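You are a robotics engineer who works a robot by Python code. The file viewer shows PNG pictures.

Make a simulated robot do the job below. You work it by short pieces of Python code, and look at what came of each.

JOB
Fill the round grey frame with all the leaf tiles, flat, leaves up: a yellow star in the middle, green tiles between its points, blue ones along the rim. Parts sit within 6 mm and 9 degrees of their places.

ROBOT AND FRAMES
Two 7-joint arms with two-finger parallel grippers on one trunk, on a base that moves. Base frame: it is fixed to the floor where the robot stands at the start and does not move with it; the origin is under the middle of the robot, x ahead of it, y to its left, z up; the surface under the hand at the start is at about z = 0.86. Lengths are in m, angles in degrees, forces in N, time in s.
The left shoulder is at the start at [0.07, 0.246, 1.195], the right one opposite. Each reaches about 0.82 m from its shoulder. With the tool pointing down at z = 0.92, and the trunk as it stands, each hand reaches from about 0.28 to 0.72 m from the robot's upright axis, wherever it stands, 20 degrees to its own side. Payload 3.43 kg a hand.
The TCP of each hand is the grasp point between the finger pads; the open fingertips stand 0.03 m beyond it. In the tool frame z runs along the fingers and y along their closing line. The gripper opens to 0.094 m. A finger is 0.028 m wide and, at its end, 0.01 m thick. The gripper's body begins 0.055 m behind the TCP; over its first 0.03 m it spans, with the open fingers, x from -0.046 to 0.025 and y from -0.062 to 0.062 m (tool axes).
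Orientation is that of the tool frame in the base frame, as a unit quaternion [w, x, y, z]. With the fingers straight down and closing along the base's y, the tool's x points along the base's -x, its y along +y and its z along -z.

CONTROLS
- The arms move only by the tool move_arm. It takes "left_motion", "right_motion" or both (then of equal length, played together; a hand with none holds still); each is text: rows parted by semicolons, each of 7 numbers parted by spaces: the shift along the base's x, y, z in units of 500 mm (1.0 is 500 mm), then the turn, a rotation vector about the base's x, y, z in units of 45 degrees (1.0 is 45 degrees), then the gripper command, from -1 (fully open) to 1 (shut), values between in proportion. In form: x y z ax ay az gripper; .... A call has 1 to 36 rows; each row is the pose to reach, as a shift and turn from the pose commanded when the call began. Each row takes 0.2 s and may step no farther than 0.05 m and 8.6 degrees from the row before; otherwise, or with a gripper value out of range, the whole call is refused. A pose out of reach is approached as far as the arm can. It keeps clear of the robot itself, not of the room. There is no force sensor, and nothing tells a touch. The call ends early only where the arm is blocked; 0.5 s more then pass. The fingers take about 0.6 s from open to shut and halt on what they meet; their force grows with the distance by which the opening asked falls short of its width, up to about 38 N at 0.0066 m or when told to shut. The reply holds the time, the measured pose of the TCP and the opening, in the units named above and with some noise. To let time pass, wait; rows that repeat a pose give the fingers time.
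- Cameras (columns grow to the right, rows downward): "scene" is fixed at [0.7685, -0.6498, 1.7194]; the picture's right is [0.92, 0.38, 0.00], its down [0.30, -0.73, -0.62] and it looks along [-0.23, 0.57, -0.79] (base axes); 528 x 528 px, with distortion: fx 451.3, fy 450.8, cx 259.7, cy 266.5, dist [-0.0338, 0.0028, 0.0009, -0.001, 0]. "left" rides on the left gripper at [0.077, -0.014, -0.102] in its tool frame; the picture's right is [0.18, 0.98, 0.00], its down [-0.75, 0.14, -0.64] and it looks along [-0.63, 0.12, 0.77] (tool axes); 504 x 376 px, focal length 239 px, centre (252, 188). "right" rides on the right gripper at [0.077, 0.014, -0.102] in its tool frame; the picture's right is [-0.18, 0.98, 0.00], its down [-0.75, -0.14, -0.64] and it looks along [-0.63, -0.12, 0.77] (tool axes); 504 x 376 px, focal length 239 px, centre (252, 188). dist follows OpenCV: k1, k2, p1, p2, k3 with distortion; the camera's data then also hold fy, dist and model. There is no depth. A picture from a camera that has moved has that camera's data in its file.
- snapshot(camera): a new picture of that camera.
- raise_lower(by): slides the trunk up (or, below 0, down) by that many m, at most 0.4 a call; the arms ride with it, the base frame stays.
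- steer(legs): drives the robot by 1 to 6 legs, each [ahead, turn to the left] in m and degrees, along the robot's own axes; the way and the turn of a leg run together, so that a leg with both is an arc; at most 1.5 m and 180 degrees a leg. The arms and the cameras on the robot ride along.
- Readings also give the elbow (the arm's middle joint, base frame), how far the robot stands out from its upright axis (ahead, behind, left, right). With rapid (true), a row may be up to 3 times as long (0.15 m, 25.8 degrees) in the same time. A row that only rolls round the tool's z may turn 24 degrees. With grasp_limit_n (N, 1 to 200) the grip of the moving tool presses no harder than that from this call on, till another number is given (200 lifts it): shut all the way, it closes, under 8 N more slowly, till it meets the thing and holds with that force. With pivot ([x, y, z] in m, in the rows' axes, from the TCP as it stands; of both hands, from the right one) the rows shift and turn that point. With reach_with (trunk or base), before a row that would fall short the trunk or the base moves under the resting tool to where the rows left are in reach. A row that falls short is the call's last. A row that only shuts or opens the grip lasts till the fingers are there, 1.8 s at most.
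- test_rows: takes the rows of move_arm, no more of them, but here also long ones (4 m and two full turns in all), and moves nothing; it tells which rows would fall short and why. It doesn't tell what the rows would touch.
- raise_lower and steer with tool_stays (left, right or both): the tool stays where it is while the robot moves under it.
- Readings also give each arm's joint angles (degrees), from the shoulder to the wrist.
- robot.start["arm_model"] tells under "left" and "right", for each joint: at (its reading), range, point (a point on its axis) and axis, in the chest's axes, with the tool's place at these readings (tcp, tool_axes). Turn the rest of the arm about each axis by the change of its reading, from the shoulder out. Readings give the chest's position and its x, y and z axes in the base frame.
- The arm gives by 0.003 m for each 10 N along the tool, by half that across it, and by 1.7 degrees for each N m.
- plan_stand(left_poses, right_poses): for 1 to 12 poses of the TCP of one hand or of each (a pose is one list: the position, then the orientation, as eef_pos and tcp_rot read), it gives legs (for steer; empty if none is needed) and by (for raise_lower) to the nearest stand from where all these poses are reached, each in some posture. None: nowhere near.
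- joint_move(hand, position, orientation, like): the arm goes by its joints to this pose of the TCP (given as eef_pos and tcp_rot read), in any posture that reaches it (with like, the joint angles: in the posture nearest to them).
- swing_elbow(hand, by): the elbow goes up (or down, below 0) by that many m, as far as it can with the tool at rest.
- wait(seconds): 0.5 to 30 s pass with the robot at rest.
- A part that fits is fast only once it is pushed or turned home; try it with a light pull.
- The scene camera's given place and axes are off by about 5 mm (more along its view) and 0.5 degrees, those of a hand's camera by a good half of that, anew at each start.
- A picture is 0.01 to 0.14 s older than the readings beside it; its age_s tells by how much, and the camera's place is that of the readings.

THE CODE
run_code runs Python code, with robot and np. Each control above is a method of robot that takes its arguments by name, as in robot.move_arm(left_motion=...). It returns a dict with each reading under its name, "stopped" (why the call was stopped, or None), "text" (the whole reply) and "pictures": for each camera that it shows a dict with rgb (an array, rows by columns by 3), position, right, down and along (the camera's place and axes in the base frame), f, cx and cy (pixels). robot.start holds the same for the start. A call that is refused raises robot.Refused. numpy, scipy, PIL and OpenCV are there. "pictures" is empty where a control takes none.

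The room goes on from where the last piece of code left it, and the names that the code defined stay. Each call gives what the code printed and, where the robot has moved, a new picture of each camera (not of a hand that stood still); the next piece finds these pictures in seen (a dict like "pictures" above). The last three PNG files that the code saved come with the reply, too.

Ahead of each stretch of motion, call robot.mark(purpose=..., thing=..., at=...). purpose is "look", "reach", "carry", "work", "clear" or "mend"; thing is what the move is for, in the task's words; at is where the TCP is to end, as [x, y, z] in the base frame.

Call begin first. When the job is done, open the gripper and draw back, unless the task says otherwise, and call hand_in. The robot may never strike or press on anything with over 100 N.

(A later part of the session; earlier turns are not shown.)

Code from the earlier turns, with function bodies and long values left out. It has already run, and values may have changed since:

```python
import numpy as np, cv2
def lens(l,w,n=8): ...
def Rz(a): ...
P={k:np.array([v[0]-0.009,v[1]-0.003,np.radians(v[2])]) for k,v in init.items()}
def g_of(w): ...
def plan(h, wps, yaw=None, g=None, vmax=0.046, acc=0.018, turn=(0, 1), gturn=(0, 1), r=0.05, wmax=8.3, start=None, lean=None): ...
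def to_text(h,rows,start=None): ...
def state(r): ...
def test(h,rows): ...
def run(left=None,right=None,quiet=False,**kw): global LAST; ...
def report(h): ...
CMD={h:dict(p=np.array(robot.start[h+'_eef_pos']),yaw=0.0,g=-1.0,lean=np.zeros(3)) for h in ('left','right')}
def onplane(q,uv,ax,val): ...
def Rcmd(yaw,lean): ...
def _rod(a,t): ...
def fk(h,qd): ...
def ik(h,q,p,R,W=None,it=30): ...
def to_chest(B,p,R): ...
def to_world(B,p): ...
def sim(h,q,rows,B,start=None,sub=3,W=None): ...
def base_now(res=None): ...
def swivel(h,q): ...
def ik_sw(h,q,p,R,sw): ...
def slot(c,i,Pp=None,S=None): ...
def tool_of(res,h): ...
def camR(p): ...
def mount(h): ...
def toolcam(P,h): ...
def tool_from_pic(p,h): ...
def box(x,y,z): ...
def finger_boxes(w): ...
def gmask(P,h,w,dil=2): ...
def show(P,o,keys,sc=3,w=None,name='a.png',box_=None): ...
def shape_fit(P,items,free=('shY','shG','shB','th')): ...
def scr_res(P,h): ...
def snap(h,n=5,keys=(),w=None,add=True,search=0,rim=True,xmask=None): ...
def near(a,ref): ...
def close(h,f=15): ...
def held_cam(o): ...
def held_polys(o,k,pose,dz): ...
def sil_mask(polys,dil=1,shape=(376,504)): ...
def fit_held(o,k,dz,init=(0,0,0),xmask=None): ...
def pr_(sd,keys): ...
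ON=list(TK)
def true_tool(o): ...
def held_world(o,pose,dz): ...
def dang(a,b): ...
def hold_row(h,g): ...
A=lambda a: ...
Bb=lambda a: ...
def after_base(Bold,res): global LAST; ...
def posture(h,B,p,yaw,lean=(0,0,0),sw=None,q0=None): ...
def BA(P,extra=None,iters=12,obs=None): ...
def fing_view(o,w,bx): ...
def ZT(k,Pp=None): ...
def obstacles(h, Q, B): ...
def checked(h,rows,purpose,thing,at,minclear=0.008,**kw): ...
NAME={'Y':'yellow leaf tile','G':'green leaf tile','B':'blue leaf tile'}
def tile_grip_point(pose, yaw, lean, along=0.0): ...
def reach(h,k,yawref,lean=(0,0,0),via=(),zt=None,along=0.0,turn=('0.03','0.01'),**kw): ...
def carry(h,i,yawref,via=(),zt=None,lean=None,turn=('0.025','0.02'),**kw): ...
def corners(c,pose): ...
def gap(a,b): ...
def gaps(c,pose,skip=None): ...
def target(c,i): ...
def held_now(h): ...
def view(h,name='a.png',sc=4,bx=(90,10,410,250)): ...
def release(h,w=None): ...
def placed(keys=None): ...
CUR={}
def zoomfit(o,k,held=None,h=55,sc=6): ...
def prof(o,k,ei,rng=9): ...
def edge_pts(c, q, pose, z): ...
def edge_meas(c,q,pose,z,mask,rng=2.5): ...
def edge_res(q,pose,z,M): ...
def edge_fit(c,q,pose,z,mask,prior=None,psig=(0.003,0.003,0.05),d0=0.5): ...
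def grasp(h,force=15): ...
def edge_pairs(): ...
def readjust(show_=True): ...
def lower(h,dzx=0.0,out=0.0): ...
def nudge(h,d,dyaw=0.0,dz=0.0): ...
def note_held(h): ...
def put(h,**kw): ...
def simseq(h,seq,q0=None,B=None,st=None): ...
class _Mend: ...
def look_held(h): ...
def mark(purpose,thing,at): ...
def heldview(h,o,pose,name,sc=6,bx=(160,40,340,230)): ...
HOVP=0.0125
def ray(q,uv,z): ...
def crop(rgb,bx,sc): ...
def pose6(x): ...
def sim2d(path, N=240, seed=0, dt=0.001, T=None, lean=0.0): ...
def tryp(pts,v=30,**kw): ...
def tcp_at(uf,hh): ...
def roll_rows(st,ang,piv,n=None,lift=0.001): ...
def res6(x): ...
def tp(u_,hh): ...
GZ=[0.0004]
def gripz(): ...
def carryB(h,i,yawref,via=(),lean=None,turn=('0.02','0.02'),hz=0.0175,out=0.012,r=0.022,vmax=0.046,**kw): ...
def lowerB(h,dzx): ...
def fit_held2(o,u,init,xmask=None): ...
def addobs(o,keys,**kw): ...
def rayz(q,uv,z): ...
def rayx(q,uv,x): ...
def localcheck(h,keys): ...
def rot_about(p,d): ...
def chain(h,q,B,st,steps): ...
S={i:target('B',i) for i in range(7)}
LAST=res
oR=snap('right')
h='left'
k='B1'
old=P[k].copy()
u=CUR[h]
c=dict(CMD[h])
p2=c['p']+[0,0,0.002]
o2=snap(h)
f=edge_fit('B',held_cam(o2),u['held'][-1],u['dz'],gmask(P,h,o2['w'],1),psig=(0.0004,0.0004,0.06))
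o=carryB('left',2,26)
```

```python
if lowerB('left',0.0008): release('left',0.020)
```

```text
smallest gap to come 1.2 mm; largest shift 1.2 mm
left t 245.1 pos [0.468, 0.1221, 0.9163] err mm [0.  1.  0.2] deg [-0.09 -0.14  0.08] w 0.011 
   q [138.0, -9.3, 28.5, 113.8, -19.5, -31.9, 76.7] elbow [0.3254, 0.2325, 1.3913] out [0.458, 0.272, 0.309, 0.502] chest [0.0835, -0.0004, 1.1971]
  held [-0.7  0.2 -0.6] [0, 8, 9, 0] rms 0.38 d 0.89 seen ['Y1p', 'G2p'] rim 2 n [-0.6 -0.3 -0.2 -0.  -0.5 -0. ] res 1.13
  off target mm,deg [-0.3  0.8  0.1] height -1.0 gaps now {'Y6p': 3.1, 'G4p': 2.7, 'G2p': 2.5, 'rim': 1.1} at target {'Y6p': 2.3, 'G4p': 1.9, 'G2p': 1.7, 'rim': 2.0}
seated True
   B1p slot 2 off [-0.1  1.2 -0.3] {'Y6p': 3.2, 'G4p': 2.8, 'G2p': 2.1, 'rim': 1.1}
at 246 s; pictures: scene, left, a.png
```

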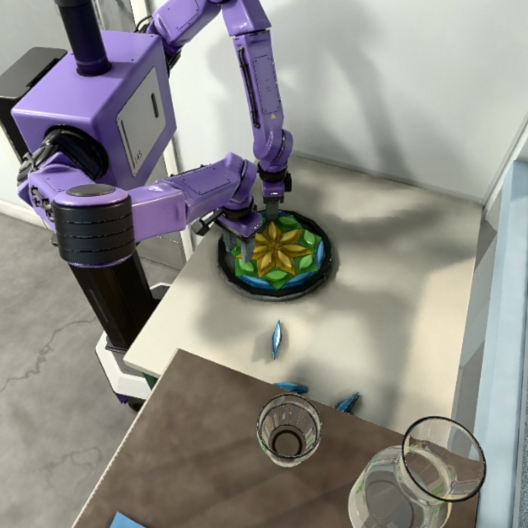

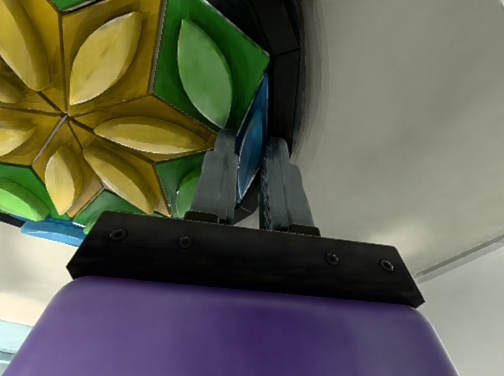

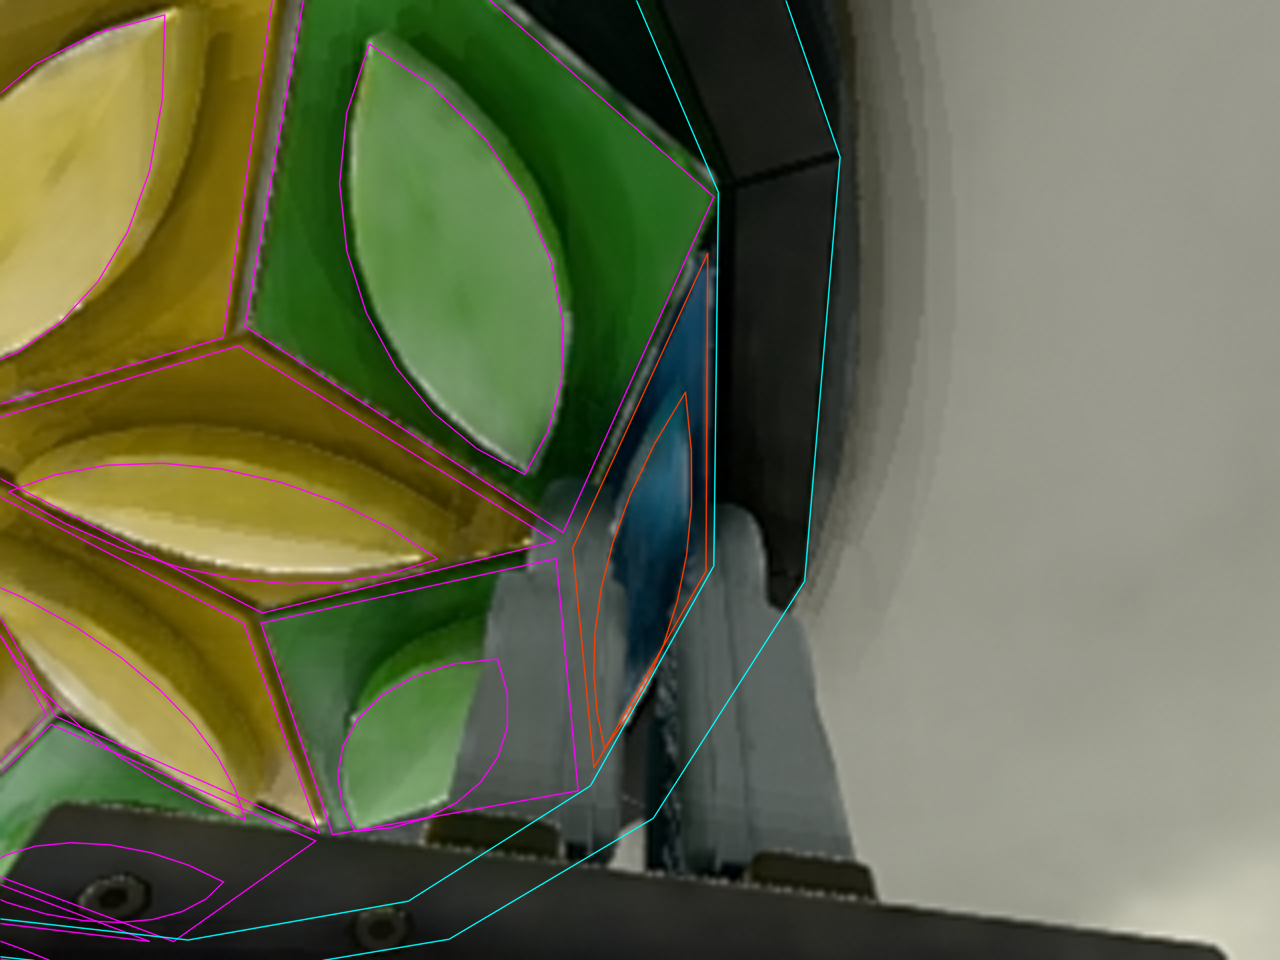

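```python
c=CMD['left']; B=base_now()
for pk in ([0.42,0.27,1.01],[0.39,0.25,1.03],[0.38,0.23,1.03],[0.40,0.27,1.04]):
    rows=plan('left',[np.r_[c['p'][:2],0.975],pk],r=0.04); Q,E,er=sim('left',LAST['left_joint angles'],rows,B,sub=2)
    print(pk,len(rows),np.round(Q[-1]),round(er.max()*1e3,1),[float(v) for v in obstacles('left',Q,B)],np.round(E[-1],3),test('left',rows)[:60])
up=lambda xy,z:np.r_[xy[:2],z]
chain('right',LAST['right_joint angles'],B,CMD['right'],[
     ('B5',[up(P['B5'],0.955),up(P['B5'],0.9)],104,(0,0,0)),
     ('s3',[up(P['B5'],0.933),[0.42,-0.125,0.933],[0.372,0.0,0.933],up(S[3],0.93),up(S[3],0.915)],77,(0,0,0)),
     ('B6',[up(S[3],0.958),up(P['B6'],0.955),up(P['B6'],0.9)],19,(0,0,0)),
     ('s1',[up(P['B6'],0.933),[0.69,0.0,0.933],[0.61,0.145,0.933],up(S[1],0.93),up(S[1],0.915)],-26,(0,0,0)),
     ('B7',[up(S[1],0.958),up(P['B7'],0.955),up(P['B7'],0.9)],-116,(0,-7,0)),
     ('s4',[up(P['B7'],0.933),[0.44,-0.13,0.933],up(S[4],0.93),up(S[4],0.915)],-52,(0,-7,0))]);
```

```text
[0.42, 0.27, 1.01] 7 [161.  17.  13. 132. -24. -44.  64.] 0.0 [-0.009, 0.43, 0.528] [0.213 0.354 1.451] every row is in reach
[0.39, 0.25, 1.03] 7 [168.  18.  16. 138. -21. -46.  67.] 0.0 [-0.004, 0.43, 0.528] [0.181 0.349 1.463] every row is in reach
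[0.38, 0.23, 1.03] 7 [168.  16.  19. 140. -20. -44.  70.] 0.0 [0.007, 0.43, 0.528] [0.18  0.338 1.467] every row is in reach
[0.4, 0.27, 1.04] 8 [169.  20.  13. 136. -21. -49.  65.] 0.0 [-0.017, 0.43, 0.528] [0.173 0.362 1.46 ] every row is in reach
  B5    [109.  57.  50. 105. -65. -75. -29.] err 0.0 clear [0.44, 0.053, 0.121] elbow [ 0.407 -0.427  1.236] q4max 130 q7 -29 34
  s3    [108.  16.  59. 122. -68. -70.  52.] err 0.0 clear [0.316, 0.053, 0.121] elbow [ 0.476 -0.238  1.273] q4max 142 q7 -29 53
  B6    [112.  60.  43.  90. -57. -74.  35.] err 0.0 clear [0.316, 0.007, 0.065] elbow [ 0.394 -0.439  1.237] q4max 126 q7 35 52
  s1    [111.  -3.  48.  80. -38. -65. 117.] err 0.0 clear [0.217, 0.007, 0.065] elbow [ 0.46  -0.146  1.283] q4max 92 q7 36 117
  B7    [100.  24.  23.  40. -14. -79. 147.] err 0.0 clear [0.229, 0.016, 0.081] elbow [ 0.48  -0.288  1.215] q4max 88 q7 117 147
  s4    [138.   3.  33. 132. -61. -38. 164.] err 0.0 clear [0.36, 0.016, 0.081] elbow [ 0.403 -0.194  1.397] q4max 138 q7 147 164
at 246 s; pictures: scene
```

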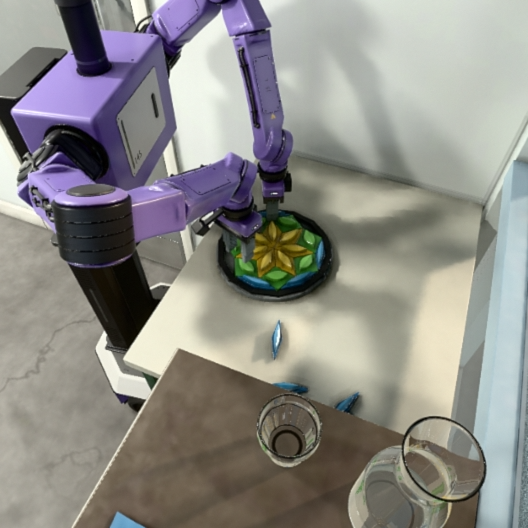

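```python
def spheres(h,q,B):
    tcp,R,pts,_=fk(h,q); s,e_,wr=to_world(B,pts[[1,3,5]]); tcp=to_world(B,tcp); Rw=Rz(np.radians(B[3]))@R
    sp=[(s+(e_-s)*t,0.062) for t in (.33,.66)]+[(e_,0.075)]+[(e_+(wr-e_)*t,0.05) for t in (.25,.5,.75)]+[(wr,0.06),(tcp+Rw@[0,0,-0.13],0.045),(tcp+Rw@[0.082,0,-0.112],0.035),(tcp+Rw@[-0.01,0,-0.085],0.06),(tcp+Rw@[0,0,0.005],0.03)]
    return np.array([np.r_[p,r] for p,r in sp])
def armdist(a,b): return (np.linalg.norm(a[:,None,:3]-b[None,:,:3],axis=2)-a[:,None,3]-b[None,:,3]).min()
Rs=[spheres('right',q,B) for q in ([108,16,59,122,-68,-70,52],[111,-3,48,80,-38,-65,117])]
print('when the elbow gave way:',armdist(spheres('left',LAST['left_joint angles'],B),spheres('right',LAST['right_joint angles'],B)), 'without',armdist(spheres('left',[147,-23,23,114,19,-31,46],B),spheres('right',LAST['right_joint angles'],B)))
out=[]
for x in (0.38,0.44,0.50):
  for y in (0.22,0.25,0.28):
    for z in (0.97,1.03):
      for yw in (-10,26,65):
        rows=plan('left',[np.r_[c['p'][:2],0.965],[x,y,z]],yaw=yw,r=0.04,turn=('0.03',1.0)); Q,E,er=sim('left',LAST['left_joint angles'],rows,B,sub=1)
        sl=spheres('left',Q[-1],B); out.append([x,y,z,yw,obstacles('left',Q,B)[0],armdist(sl,Rs[0]),armdist(sl,Rs[1]),er.max(),Q[-1][0],Q[-1][3]])
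out=np.array(out); sc_=np.minimum(out[:,4]+0.02,out[:,5:7].min(1))-(out[:,7]>5e-4)
print(np.round(out[np.argsort(-sc_)[:12]],3))
```

```text
when the elbow gave way: 0.07037742040430517 without 0.07057962874615181
[[  0.38    0.28    0.97   65.      0.041   0.079   0.076   0.    160.207 139.649]
 [  0.38    0.25    0.97   65.      0.06    0.051   0.054   0.    160.026 139.888]
 [  0.44    0.28    1.03   65.      0.029   0.073   0.068   0.    163.219 127.382]
 [  0.38    0.25    0.97   26.      0.022   0.092   0.048   0.    158.338 139.891]
 [  0.44    0.28    0.97   65.      0.036   0.069   0.041   0.    153.147 127.1  ]
 [  0.44    0.25    1.03   65.      0.045   0.044   0.041   0.    162.929 127.591]
 [  0.5     0.28    1.03   65.      0.029   0.084   0.039   0.    154.275 113.883]
 [  0.38    0.22    1.03   26.      0.013   0.063   0.054   0.    167.922 139.779]
 [  0.38    0.22    1.03   65.      0.039   0.03    0.059   0.    169.929 139.774]
 [  0.38    0.22    0.97   26.      0.042   0.063   0.029   0.    157.552 139.454]
 [  0.38    0.25    1.03   65.      0.005   0.056   0.075   0.    170.    140.212]
 [  0.38    0.22    0.97   65.      0.079   0.024   0.035   0.    159.908 139.452]]
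at 246 s; pictures: none, as the robot has not moved
```

```python
c=CMD['left']; pk=np.array([0.39,0.28,0.985])
rl=plan('left',[np.r_[c['p'][:2],0.968],pk],yaw=70,g=g_of(0.04),r=0.035,turn=('0.03',1.0),gturn=('0.04',1.0))
Q,E,er=sim('left',LAST['left_joint angles'],rl,B,sub=2); ob=obstacles('left',Q,B); print(len(rl),np.round(Q[-1]),ob,test('left',rl)); assert ob[0]>0.03
GZ[0]=0.0015
o=reach('right','B5',104,left=rl)
im=show(P,o,['B5'],sc=4,name='a.png',box_=(90,10,410,250))
```

```text
8 [162.   6.   6. 138. -11. -30.  88.] (np.float64(0.042), np.float64(0.43), np.float64(0.528)) every row is in reach
reach 7 rows; sim end [113.  58.  50. 107. -61. -80. -29.] clear wall,counter,glass [0.44, 0.053, 0.121] 
left t 248.0 pos [0.3882, 0.2805, 0.9867] err mm [-1.8  0.5  1.7] deg [ 0.    0.   -0.04] w 0.0399 
   q [162.3, 5.9, 6.2, 138.2, -10.0, -29.7, 87.6] elbow [0.2214, 0.3, 1.4619] out [0.538, 0.272, 0.326, 0.559] chest [0.0844, -0.0, 1.1995]
right t 248.0 pos [0.6065, -0.2012, 0.933] err mm [-1.3 -0.3 -0.4] deg [ 0.09 -0.07 -0.24] w 0.0271 
   q [113.0, 58.4, 50.2, 107.3, -61.3, -80.0, -28.2] elbow [0.3975, -0.4315, 1.2523] out [0.538, 0.272, 0.326, 0.559] chest [0.0844, -0.0, 1.1995]
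  seen ['B5'] moved mm [-0.   0.   0.1] n [ 0.  -0.3 -0.1  0.2 -0.1  0.1]
at 248 s; pictures: scene, right, left, a.png
```

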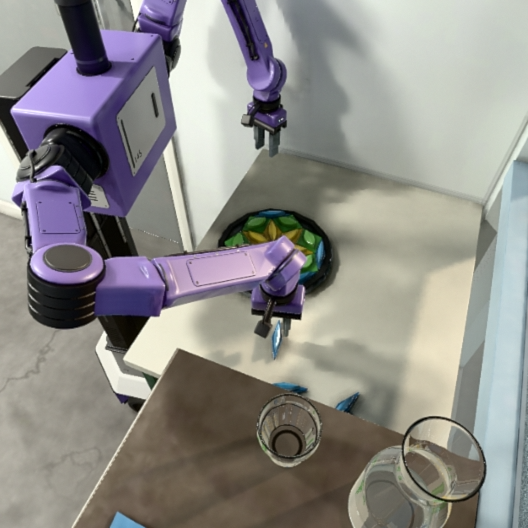

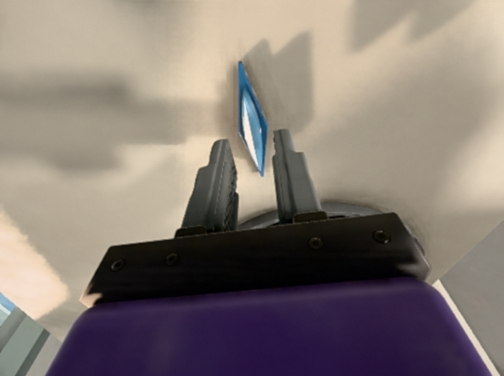

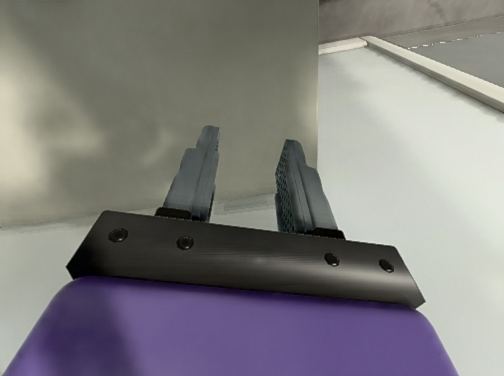

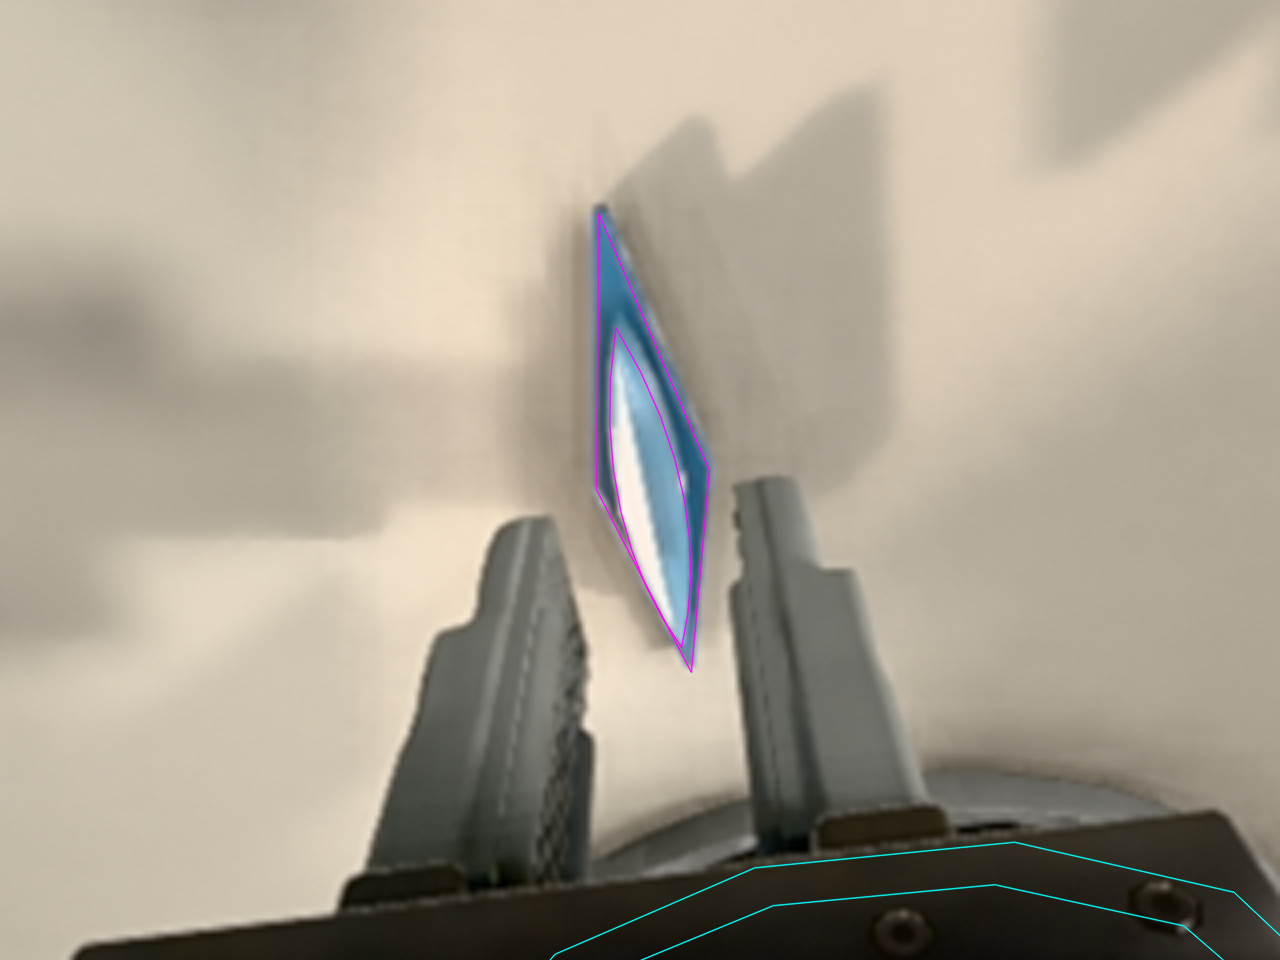

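```python
def graspB(h,gz=0.0013):
    u=CUR[h]; t,R=true_tool(u['o']); ez=(t-CMD[h]['p'])[2]; GZ[0]=gz+max(0,-ez)*0.7
    grasp(h); u=CUR[h]; og=u['og']
    f=edge_fit('B',held_cam(og),u['held'][-1],u['dz'],gmask(P,h,og['w'],1),psig=(0.0004,0.0004,0.06)); print('  free',np.round(f['pose']*[1e3,1e3,57.3],2),round(f['d'],2),'err',np.round(u['op']['err']*1e3,1),np.round(og['err']*1e3,1),'dz',round(u['dz'],4))
    u['a0']=0.6*f['pose'][2]; u['y0']=0.6*f['pose'][1]; u['held']=[fit_held2(og,u,f['pose'])['pose']]; heldview(h,og,u['held'][-1],'b.png')
graspB('right')
```

```text
correction mm [  0.5   0.6 -34.2] deg 0.8 true z - cmd -0.0
  before closing: colour [-0.9  0.3 -0.1] edges [-1.4  0.4 -0.4] [9, 11, 11, 2] 0.4 expected [0. 0. 0.]
right t 250.2 pos [0.6075, -0.2003, 0.8994] err mm [-0.8 -0.   0.2] deg [0.   0.   0.02] w 0.0111 
   q [108.8, 56.4, 49.1, 105.2, -65.1, -74.6, -30.7] elbow [0.4068, -0.4234, 1.2381] out [0.539, 0.272, 0.326, 0.554] chest [0.0839, -0.0001, 1.1996]
  held [-0.9  0.1  0.1] [0, 9, 8, 0] rms 0.83 d 0.44
  free [-0.87  0.29  0.55] 0.44 err [ 0.7 -0.8 -0.1] [ 0.1 -0.9 -0.1] dz -0.039
at 250 s; pictures: scene, right, b.png
```

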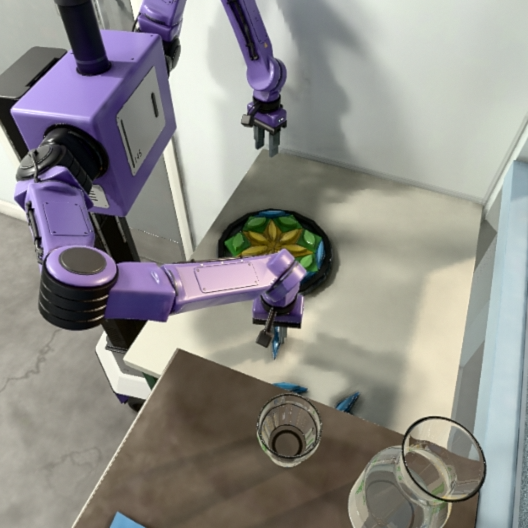

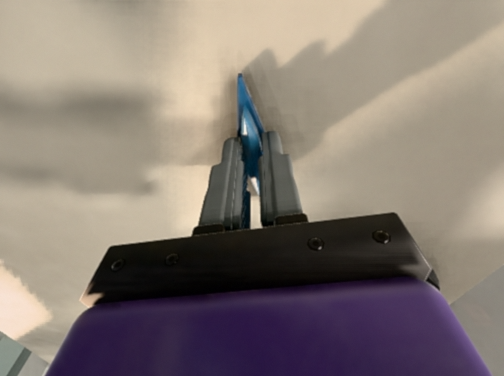

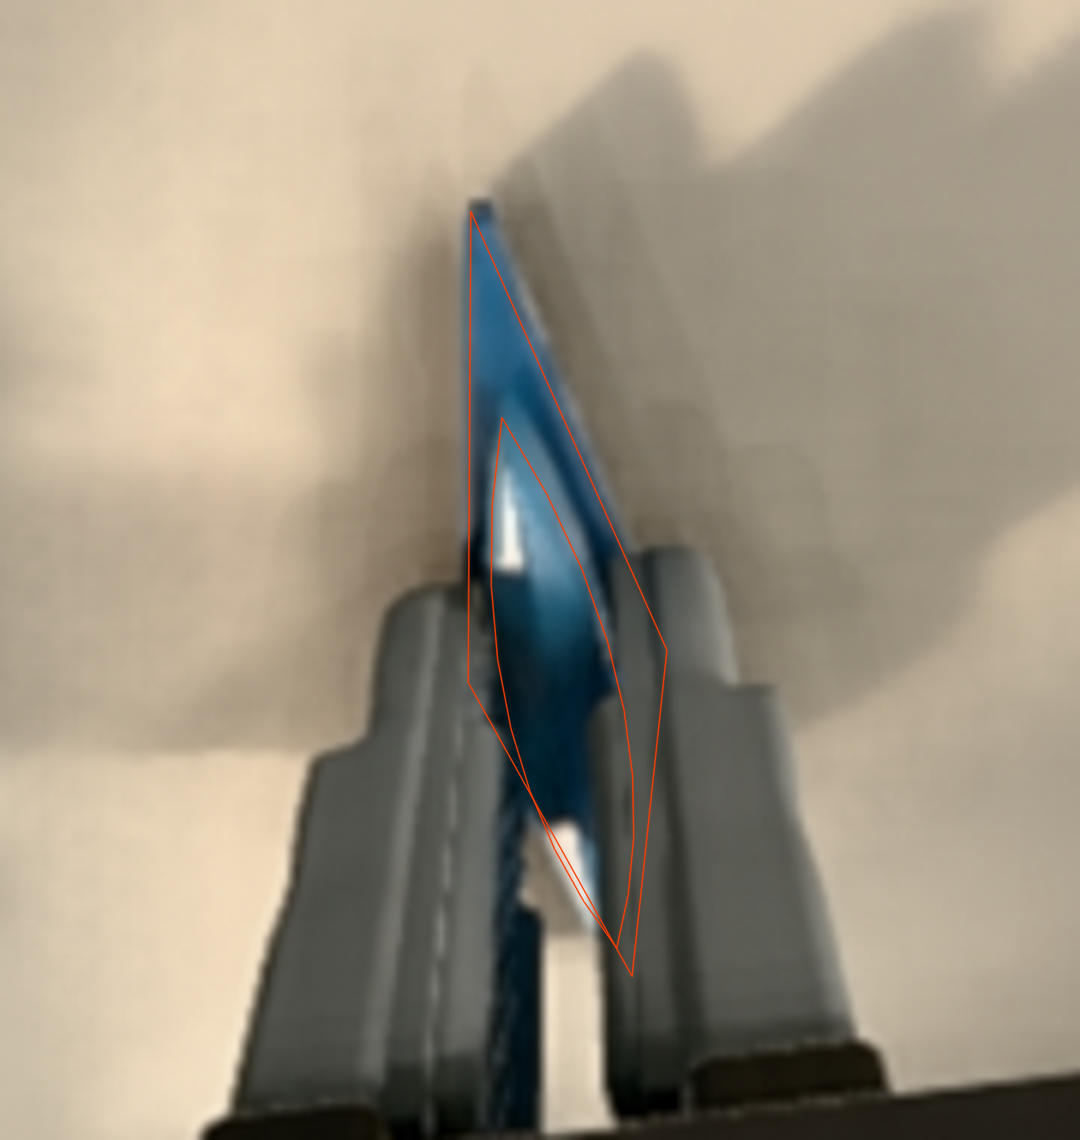

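```python
u=CUR['right']; u['a0']=0.002; u['y0']=0.0002; u['held']=[np.array([-0.0009,0.0002,0.002])]
def carryB(h,i,yawref,via=(),lean=None,turn=('0.02','0.02'),hz=0.0175,hz0=0.0175,out=0.012,r=0.022,vmax=0.046,dry=False,**kw):
    u=CUR[h]; k=u['k']; c=CMD[h]; u['slot']=i; s=target(k[0],i); hp=u['held'][-1]
    yaw=near(np.degrees(s[2]-hp[2]),yawref); xy=s[:2]-(Rz(np.radians(yaw))@[hp[0],hp[1],0])[:2]
    zp=u['zg']+P['fs'][4]; zt=zp+hz; rad=(s[:2]-P['F'][:2]); rad/=np.linalg.norm(rad)
    wps=[[c['p'][0],c['p'][1],zp+hz0]]+[list(v)+[zt]*(3-len(v)) for v in via]+[[*(xy+rad*out),zt],[xy[0],xy[1],zp+HOVP]]
    rows=plan(h,wps,yaw=yaw,turn=turn,r=r,lean=lean,vmax=vmax)
    prev=np.r_[c['p'],c['yaw']]; mc=9
    for rw in rows:
        for f in np.linspace(0,1,6)[1:]:
            x=prev+(rw[:4]-prev)*f; ps=np.r_[x[:2]+(Rz(np.radians(x[3]))@[hp[0],hp[1],0])[:2],np.radians(x[3])+hp[2]]; zb=x[2]-u['zg']; a=corners('B',ps)
            for j in ON:
                top=ZT(j)-P['z0'][0]+0.020
                if np.linalg.norm(P[j][:2]-ps[:2])<0.12:
                    lf=lens(*P['sh'+j[0]][2:])[::-1]@Rz(P[j][2])[:2,:2].T+P[j][:2]; mc=min(mc,max(gap(a,lf),zb-top))
        prev=rw[:4]
    print('  tile to leaves on the way: %.1f mm'%(mc*1e3))
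    if dry: return rows
    assert mc>0.007
    checked(h,rows,'carry',NAME[k[0]],[xy[0],xy[1],zp],**kw); o=look_held(h); view(h); return o
readjust()
o=carryB('right',3,77,via=[(0.578,-0.163)],hz=0.035,hz0=0.022,out=0.003,r=0.02)
```

```text
smallest gap to come 1.1 mm; largest shift 1.4 mm
  tile to leaves on the way: 8.0 mm
carry 11 rows; sim end [115.  14.  56. 122. -64. -64.  49.] clear wall,counter,glass [0.316, 0.054, 0.121] 
right t 253.1 pos [0.4027, 0.0447, 0.9287] err mm [-2.3  0.7  0.7] deg [0.25 0.05 0.09] w 0.0108 
   q [115.1, 13.8, 56.7, 122.7, -63.9, -64.5, 48.6] elbow [0.4646, -0.2319, 1.3048] out [0.406, 0.272, 0.331, 0.365] chest [0.0841, 0.0001, 1.1996]
  held [-1.   0.2  0.1] [0, 9, 8, 0] rms 0.41 d 1.32 seen ['Y3p', 'G1p', 'G3p'] rim 8 n [-0.4 -0.2 -0.5  0.2 -0.2 -0.3] res 0.77
  off target mm,deg [-1.9 -0.6  0.1] height 13.3 gaps now {'G1p': 3.3, 'G2p': 3.0, 'rim': -0.6} at target {'Y1p': 5.0, 'G1p': 1.9, 'G2p': 1.1, 'rim': 1.2}
at 253 s; pictures: scene, right, a.png
```

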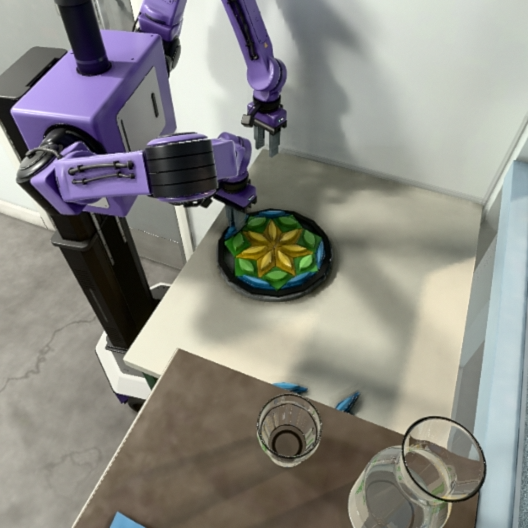

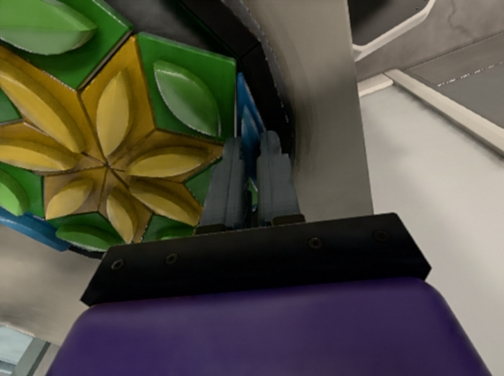

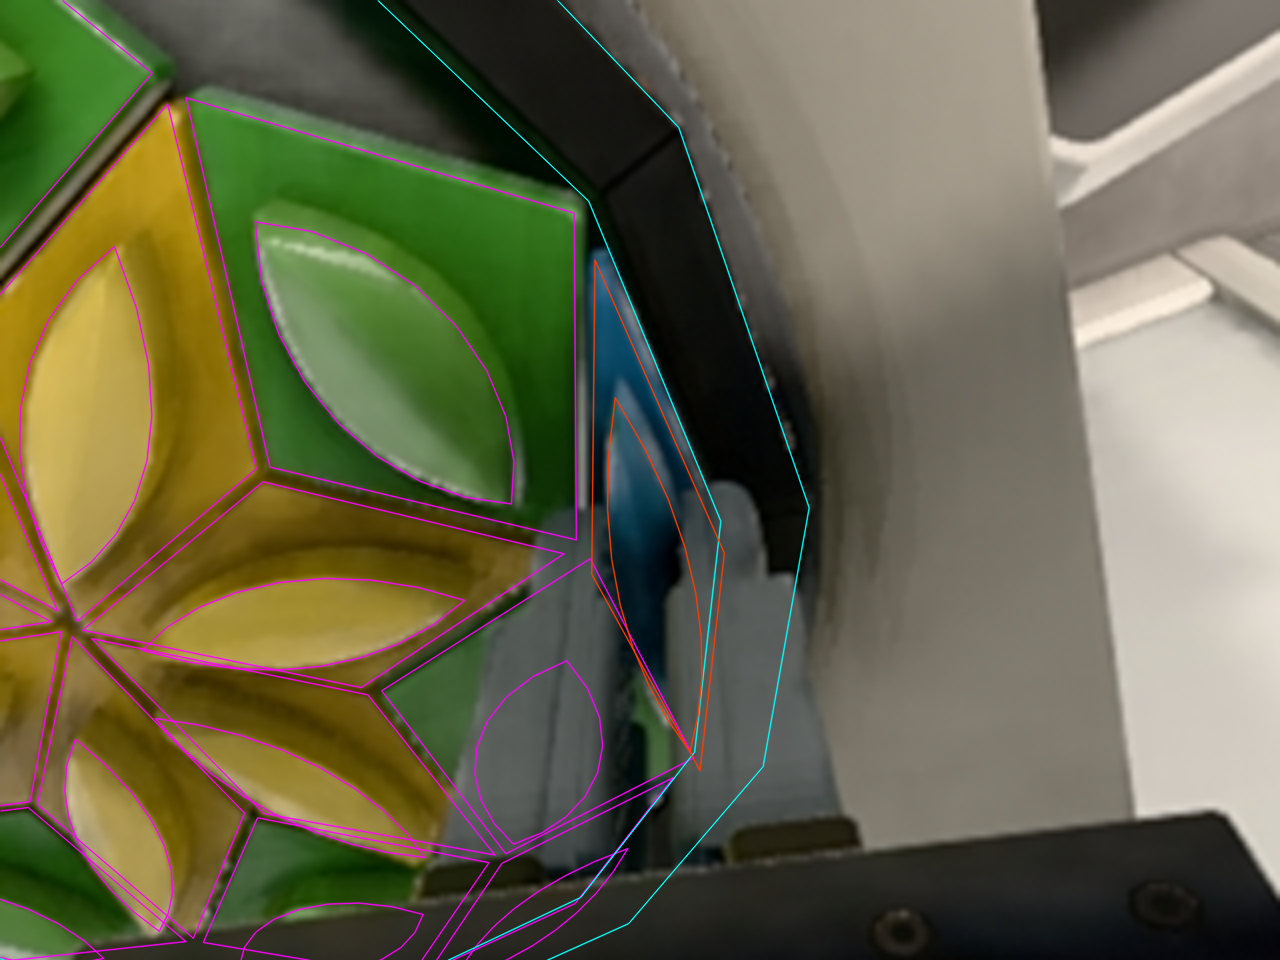

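```python
hw,zb=held_now('right'); s=target('B',3)
nudge('right',0.85*(s-hw)[:2],dyaw=np.degrees(dang(s[2],hw[2])),dz=-0.0035)
```

```text
held [-1.   0.2  0.1] [0, 9, 6, 0] rms 0.3 d 1.23 seen ['Y3p', 'G1p', 'G3p'] rim 2 n [ 1.  -0.7 -0.4  0.4  0.5  0.4] res 0.54
  off target mm,deg [ 0.5 -0.6 -0.4] height 10.0 gaps now {'Y1p': 4.5, 'G1p': 1.2, 'G2p': 0.6, 'rim': 1.7} at target {'Y1p': 5.0, 'G1p': 1.9, 'G2p': 1.1, 'rim': 1.2}
at 254 s; pictures: scene, right, a.png
```

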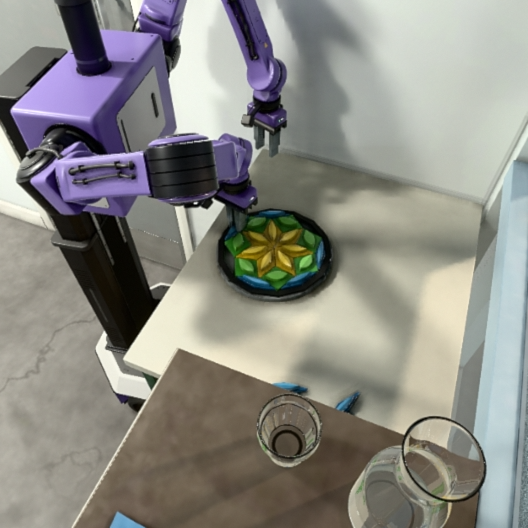

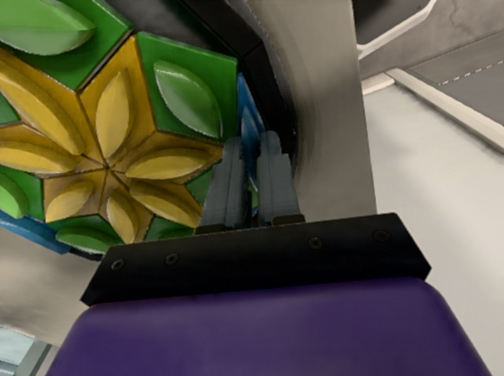

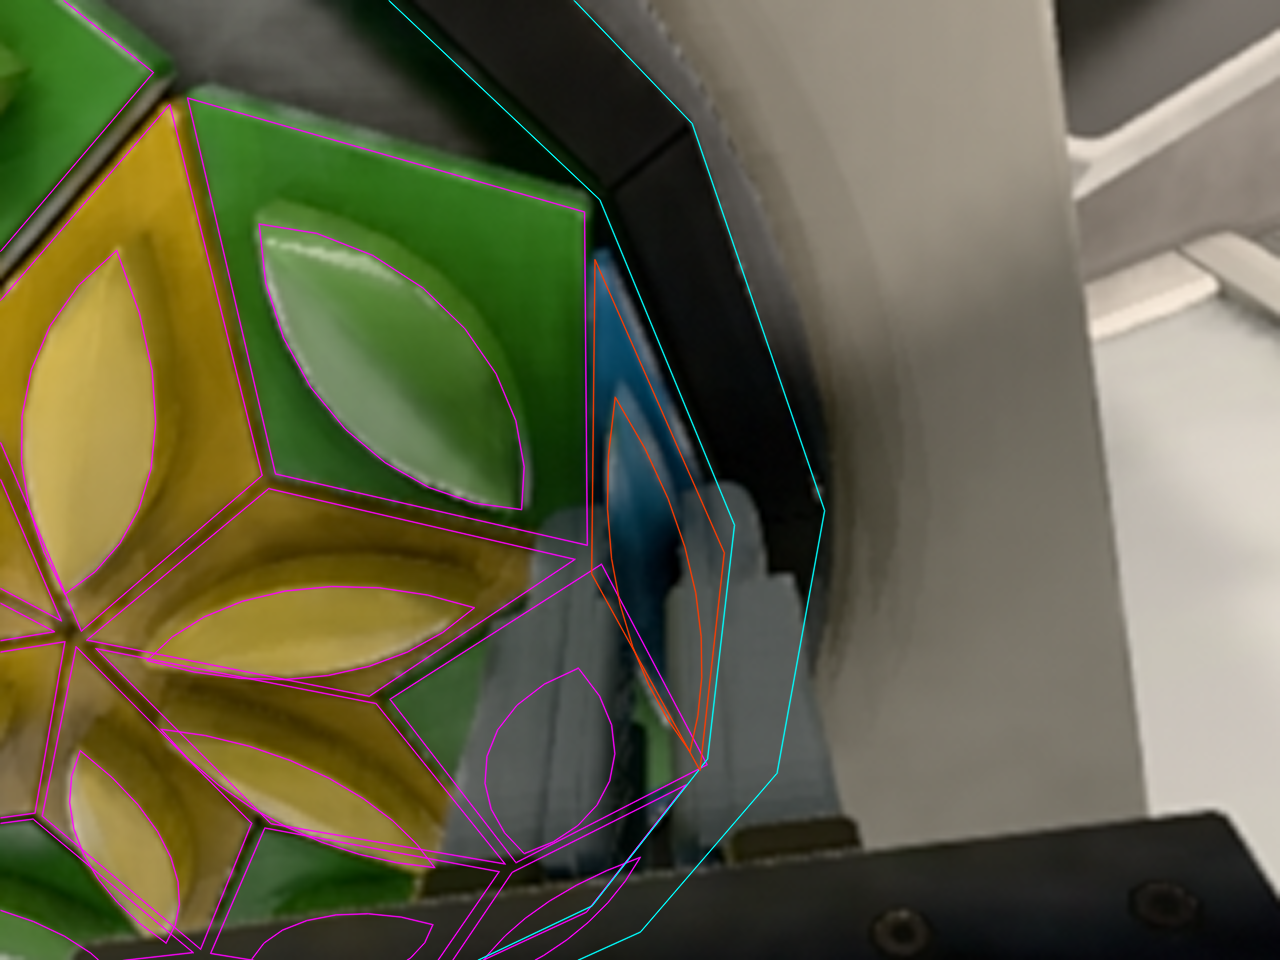

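```python
if lowerB('right',-0.0005): release('right',0.020)
```

```text
smallest gap to come 1.1 mm; largest shift 1.5 mm
right t 254.6 pos [0.4064, 0.0449, 0.916] err mm [ 0.3 -0.2  1. ] deg [ 0.16 -0.02 -0.13] w 0.0108 
   q [113.6, 12.7, 55.5, 121.4, -65.8, -63.2, 48.5] elbow [0.468, -0.2212, 1.2991] out [0.407, 0.272, 0.331, 0.36] chest [0.0842, -0.0001, 1.1996]
  held [-1.   0.2  0.1] [0, 9, 8, 0] rms 0.48 d 1.27 seen ['Y3p', 'G1p'] rim 4 n [ 0.5  0.1 -0.1 -0.   0.1  0.2] res 0.37
  off target mm,deg [0.2 0.5 0.2] height 0.9 gaps now {'Y1p': 4.8, 'G1p': 2.0, 'G2p': 0.9, 'rim': 1.4} at target {'Y1p': 5.0, 'G1p': 1.9, 'G2p': 1.1, 'rim': 1.2}
seated True
   B5p slot 3 off [-0.8 -1.   0.7] {'Y1p': 4.8, 'G1p': 1.9, 'G2p': 0.9, 'rim': 1.4}
at 255 s; pictures: scene, right, a.png
```

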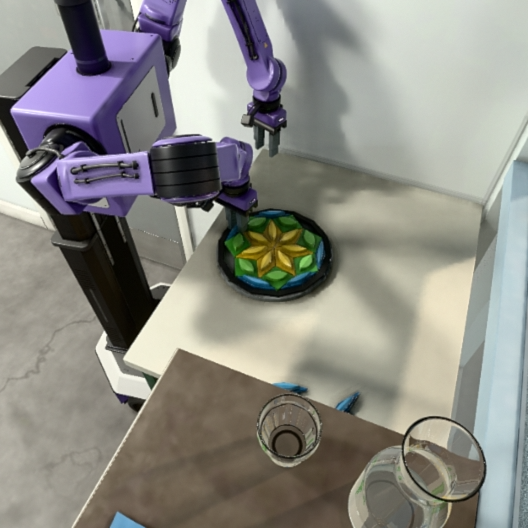

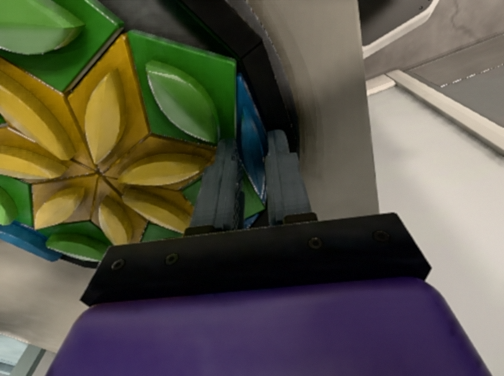

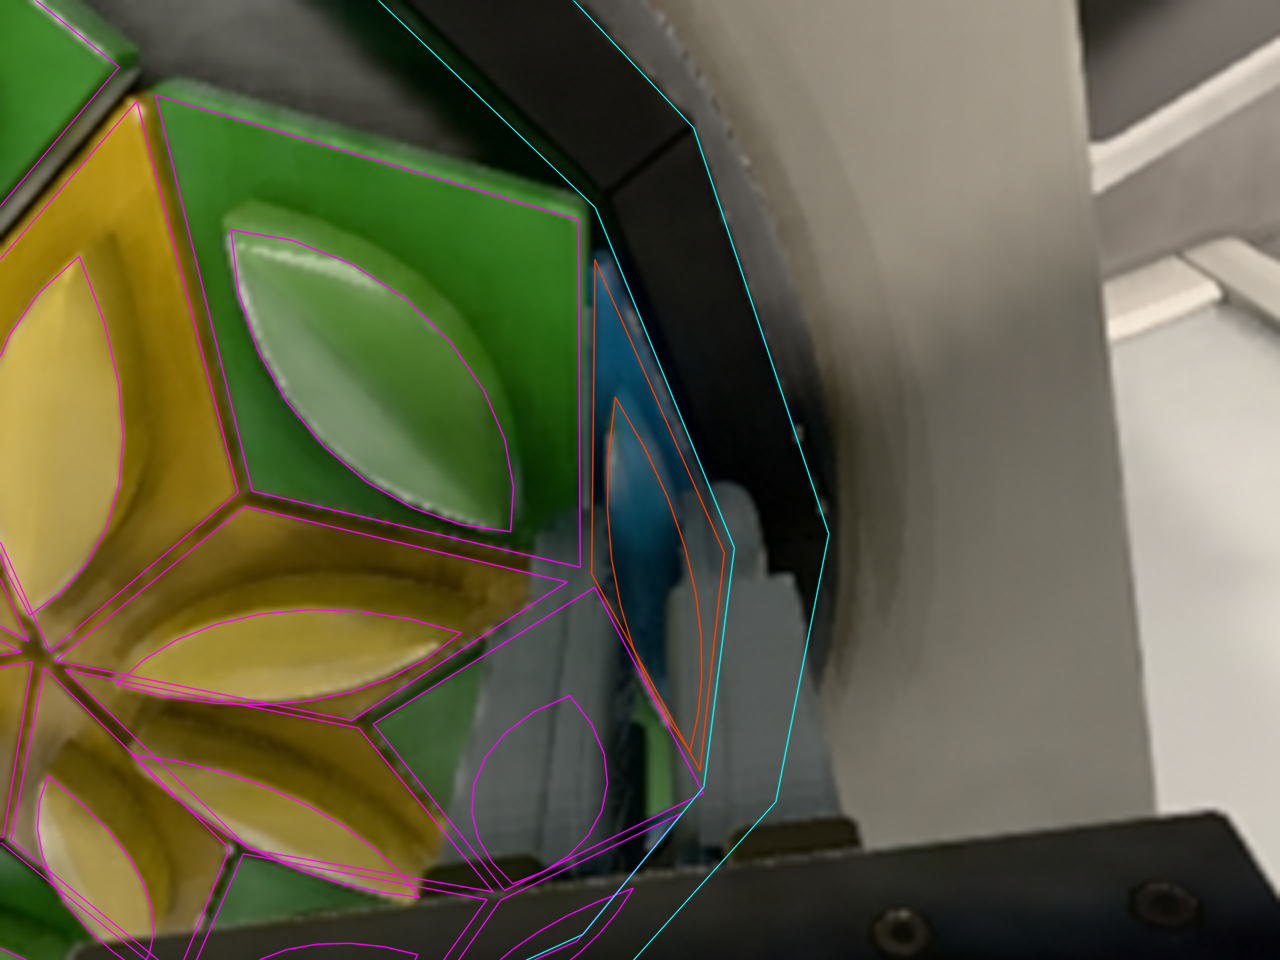

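```python
def obstacles(h,Q,B):
    w=c=g=9; sy=-0.014 if h=='left' else 0.014
    for q in Q:
        tcp,R,pts,_=fk(h,q); s,e_,wr=to_world(B,pts[[1,3,5]]); tcp=to_world(B,tcp); Rw=Rz(np.radians(B[3]))@R
        sp=[(s+(e_-s)*t,0.062) for t in (0,.33,.66)]+[(e_,0.075)]+[(e_+(wr-e_)*t,0.05) for t in (.25,.5,.75)]+[(wr,0.06),(tcp+Rw@[0,0,-0.13],0.042),(tcp+Rw@[0.082,sy,-0.112],0.035)]
        sp+=[(tcp+Rw@[x,y,z],0.0) for x in (-0.046,0.025) for y in (-0.048,0.048) for z in (-0.055,-0.10)]
        for p,r in sp:
            w=min(w,0.42-p[1]-r); c=min(c,np.linalg.norm([max(0.50-p[0],0),max(p[1]+0.368,0),max(p[2]-1.045,0)])-r)
            for (x,y,rr,zt) in ((0.722,-0.455,0.042,1.17),(0.88,-0.48,0.068,1.28)):
                g=min(g,np.hypot(max(np.hypot(p[0]-x,p[1]-y)-rr,0),max(p[2]-zt,0))-r)
    return round(w,3),round(c,3),round(g,3)
GZ[0]=0.0013
o=reach('right','B6',19,turn=('0.03','0.12'),minclear=0.012)
im=show(P,o,['B6','B7'],sc=4,name='a.png',box_=(90,10,410,250))
```

```text
reach 13 rows; sim end [122.  57.  34.  92. -52. -74.  33.] clear wall,counter,glass [0.315, 0.015, 0.065] 
right t 258.5 pos [0.6618, -0.2993, 0.9333] err mm [0.5 0.1 0.1] deg [ 0.06 -0.34  0.05] w 0.0278 
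   q [123.2, 57.5, 33.5, 92.6, -51.7, -73.8, 33.3] elbow [0.3914, -0.4341, 1.2669] out [0.576, 0.272, 0.332, 0.557] chest [0.0848, 0.0, 1.1964]
  seen ['B6'] moved mm [-0.4  0.3  0.3] n [-0.4  0.2  0.1 -0.2 -0.4 -0. ]
at 258 s; pictures: scene, right, a.png
```

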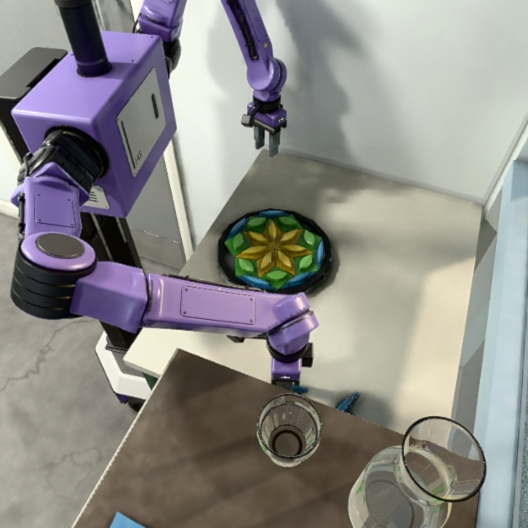

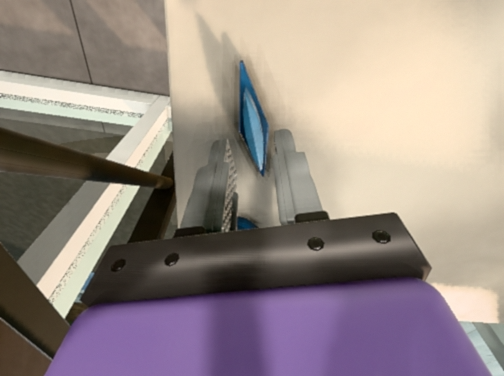

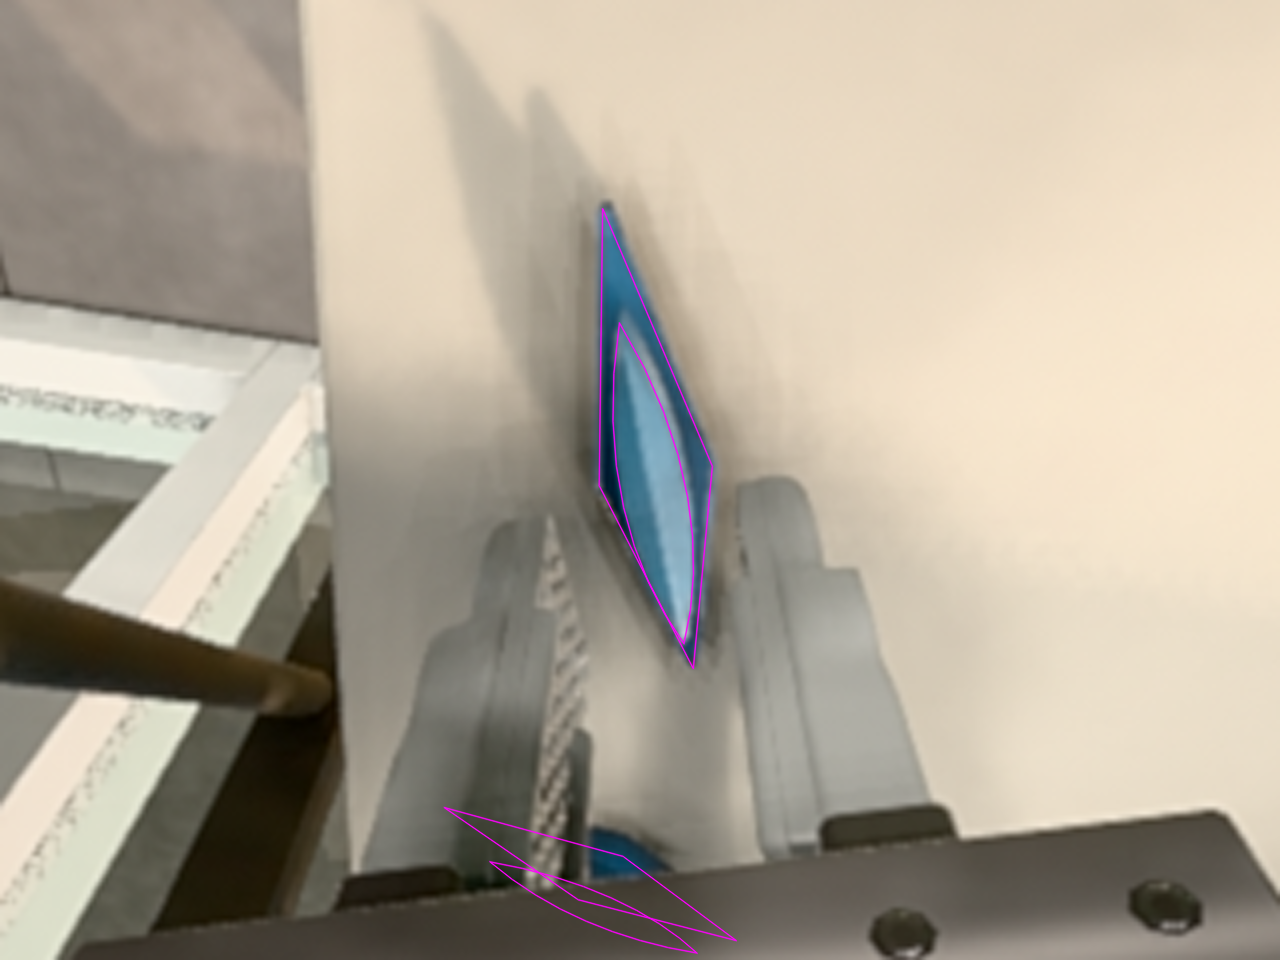

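```python
graspB('right')
```

```text
correction mm [  0.   0. -34.] deg 0.5 true z - cmd 0.1
  before closing: colour [-0.3  0.4  0.1] edges [-0.1  0.4 -0.6] [7, 11, 11, 1] 1.0 expected [0. 0. 0.]
right t 261.1 pos [0.6605, -0.2992, 0.9006] err mm [-0.9  0.1  1.4] deg [ 0.04 -0.23  0.02] w 0.011 
   q [116.8, 56.7, 35.2, 90.6, -54.7, -69.2, 31.6] elbow [0.4, -0.4293, 1.2552] out [0.576, 0.272, 0.331, 0.554] chest [0.0828, 0.0001, 1.1984]
  held [-0.1 -0.2  0.1] [0, 9, 8, 0] rms 0.73 d 0.29
  free [-0.05 -0.39 -0.23] 0.28 err [-1.  -0.6  0.4] [-0.8 -0.6  0.4] dz -0.0392
at 261 s; pictures: scene, right, b.png
```

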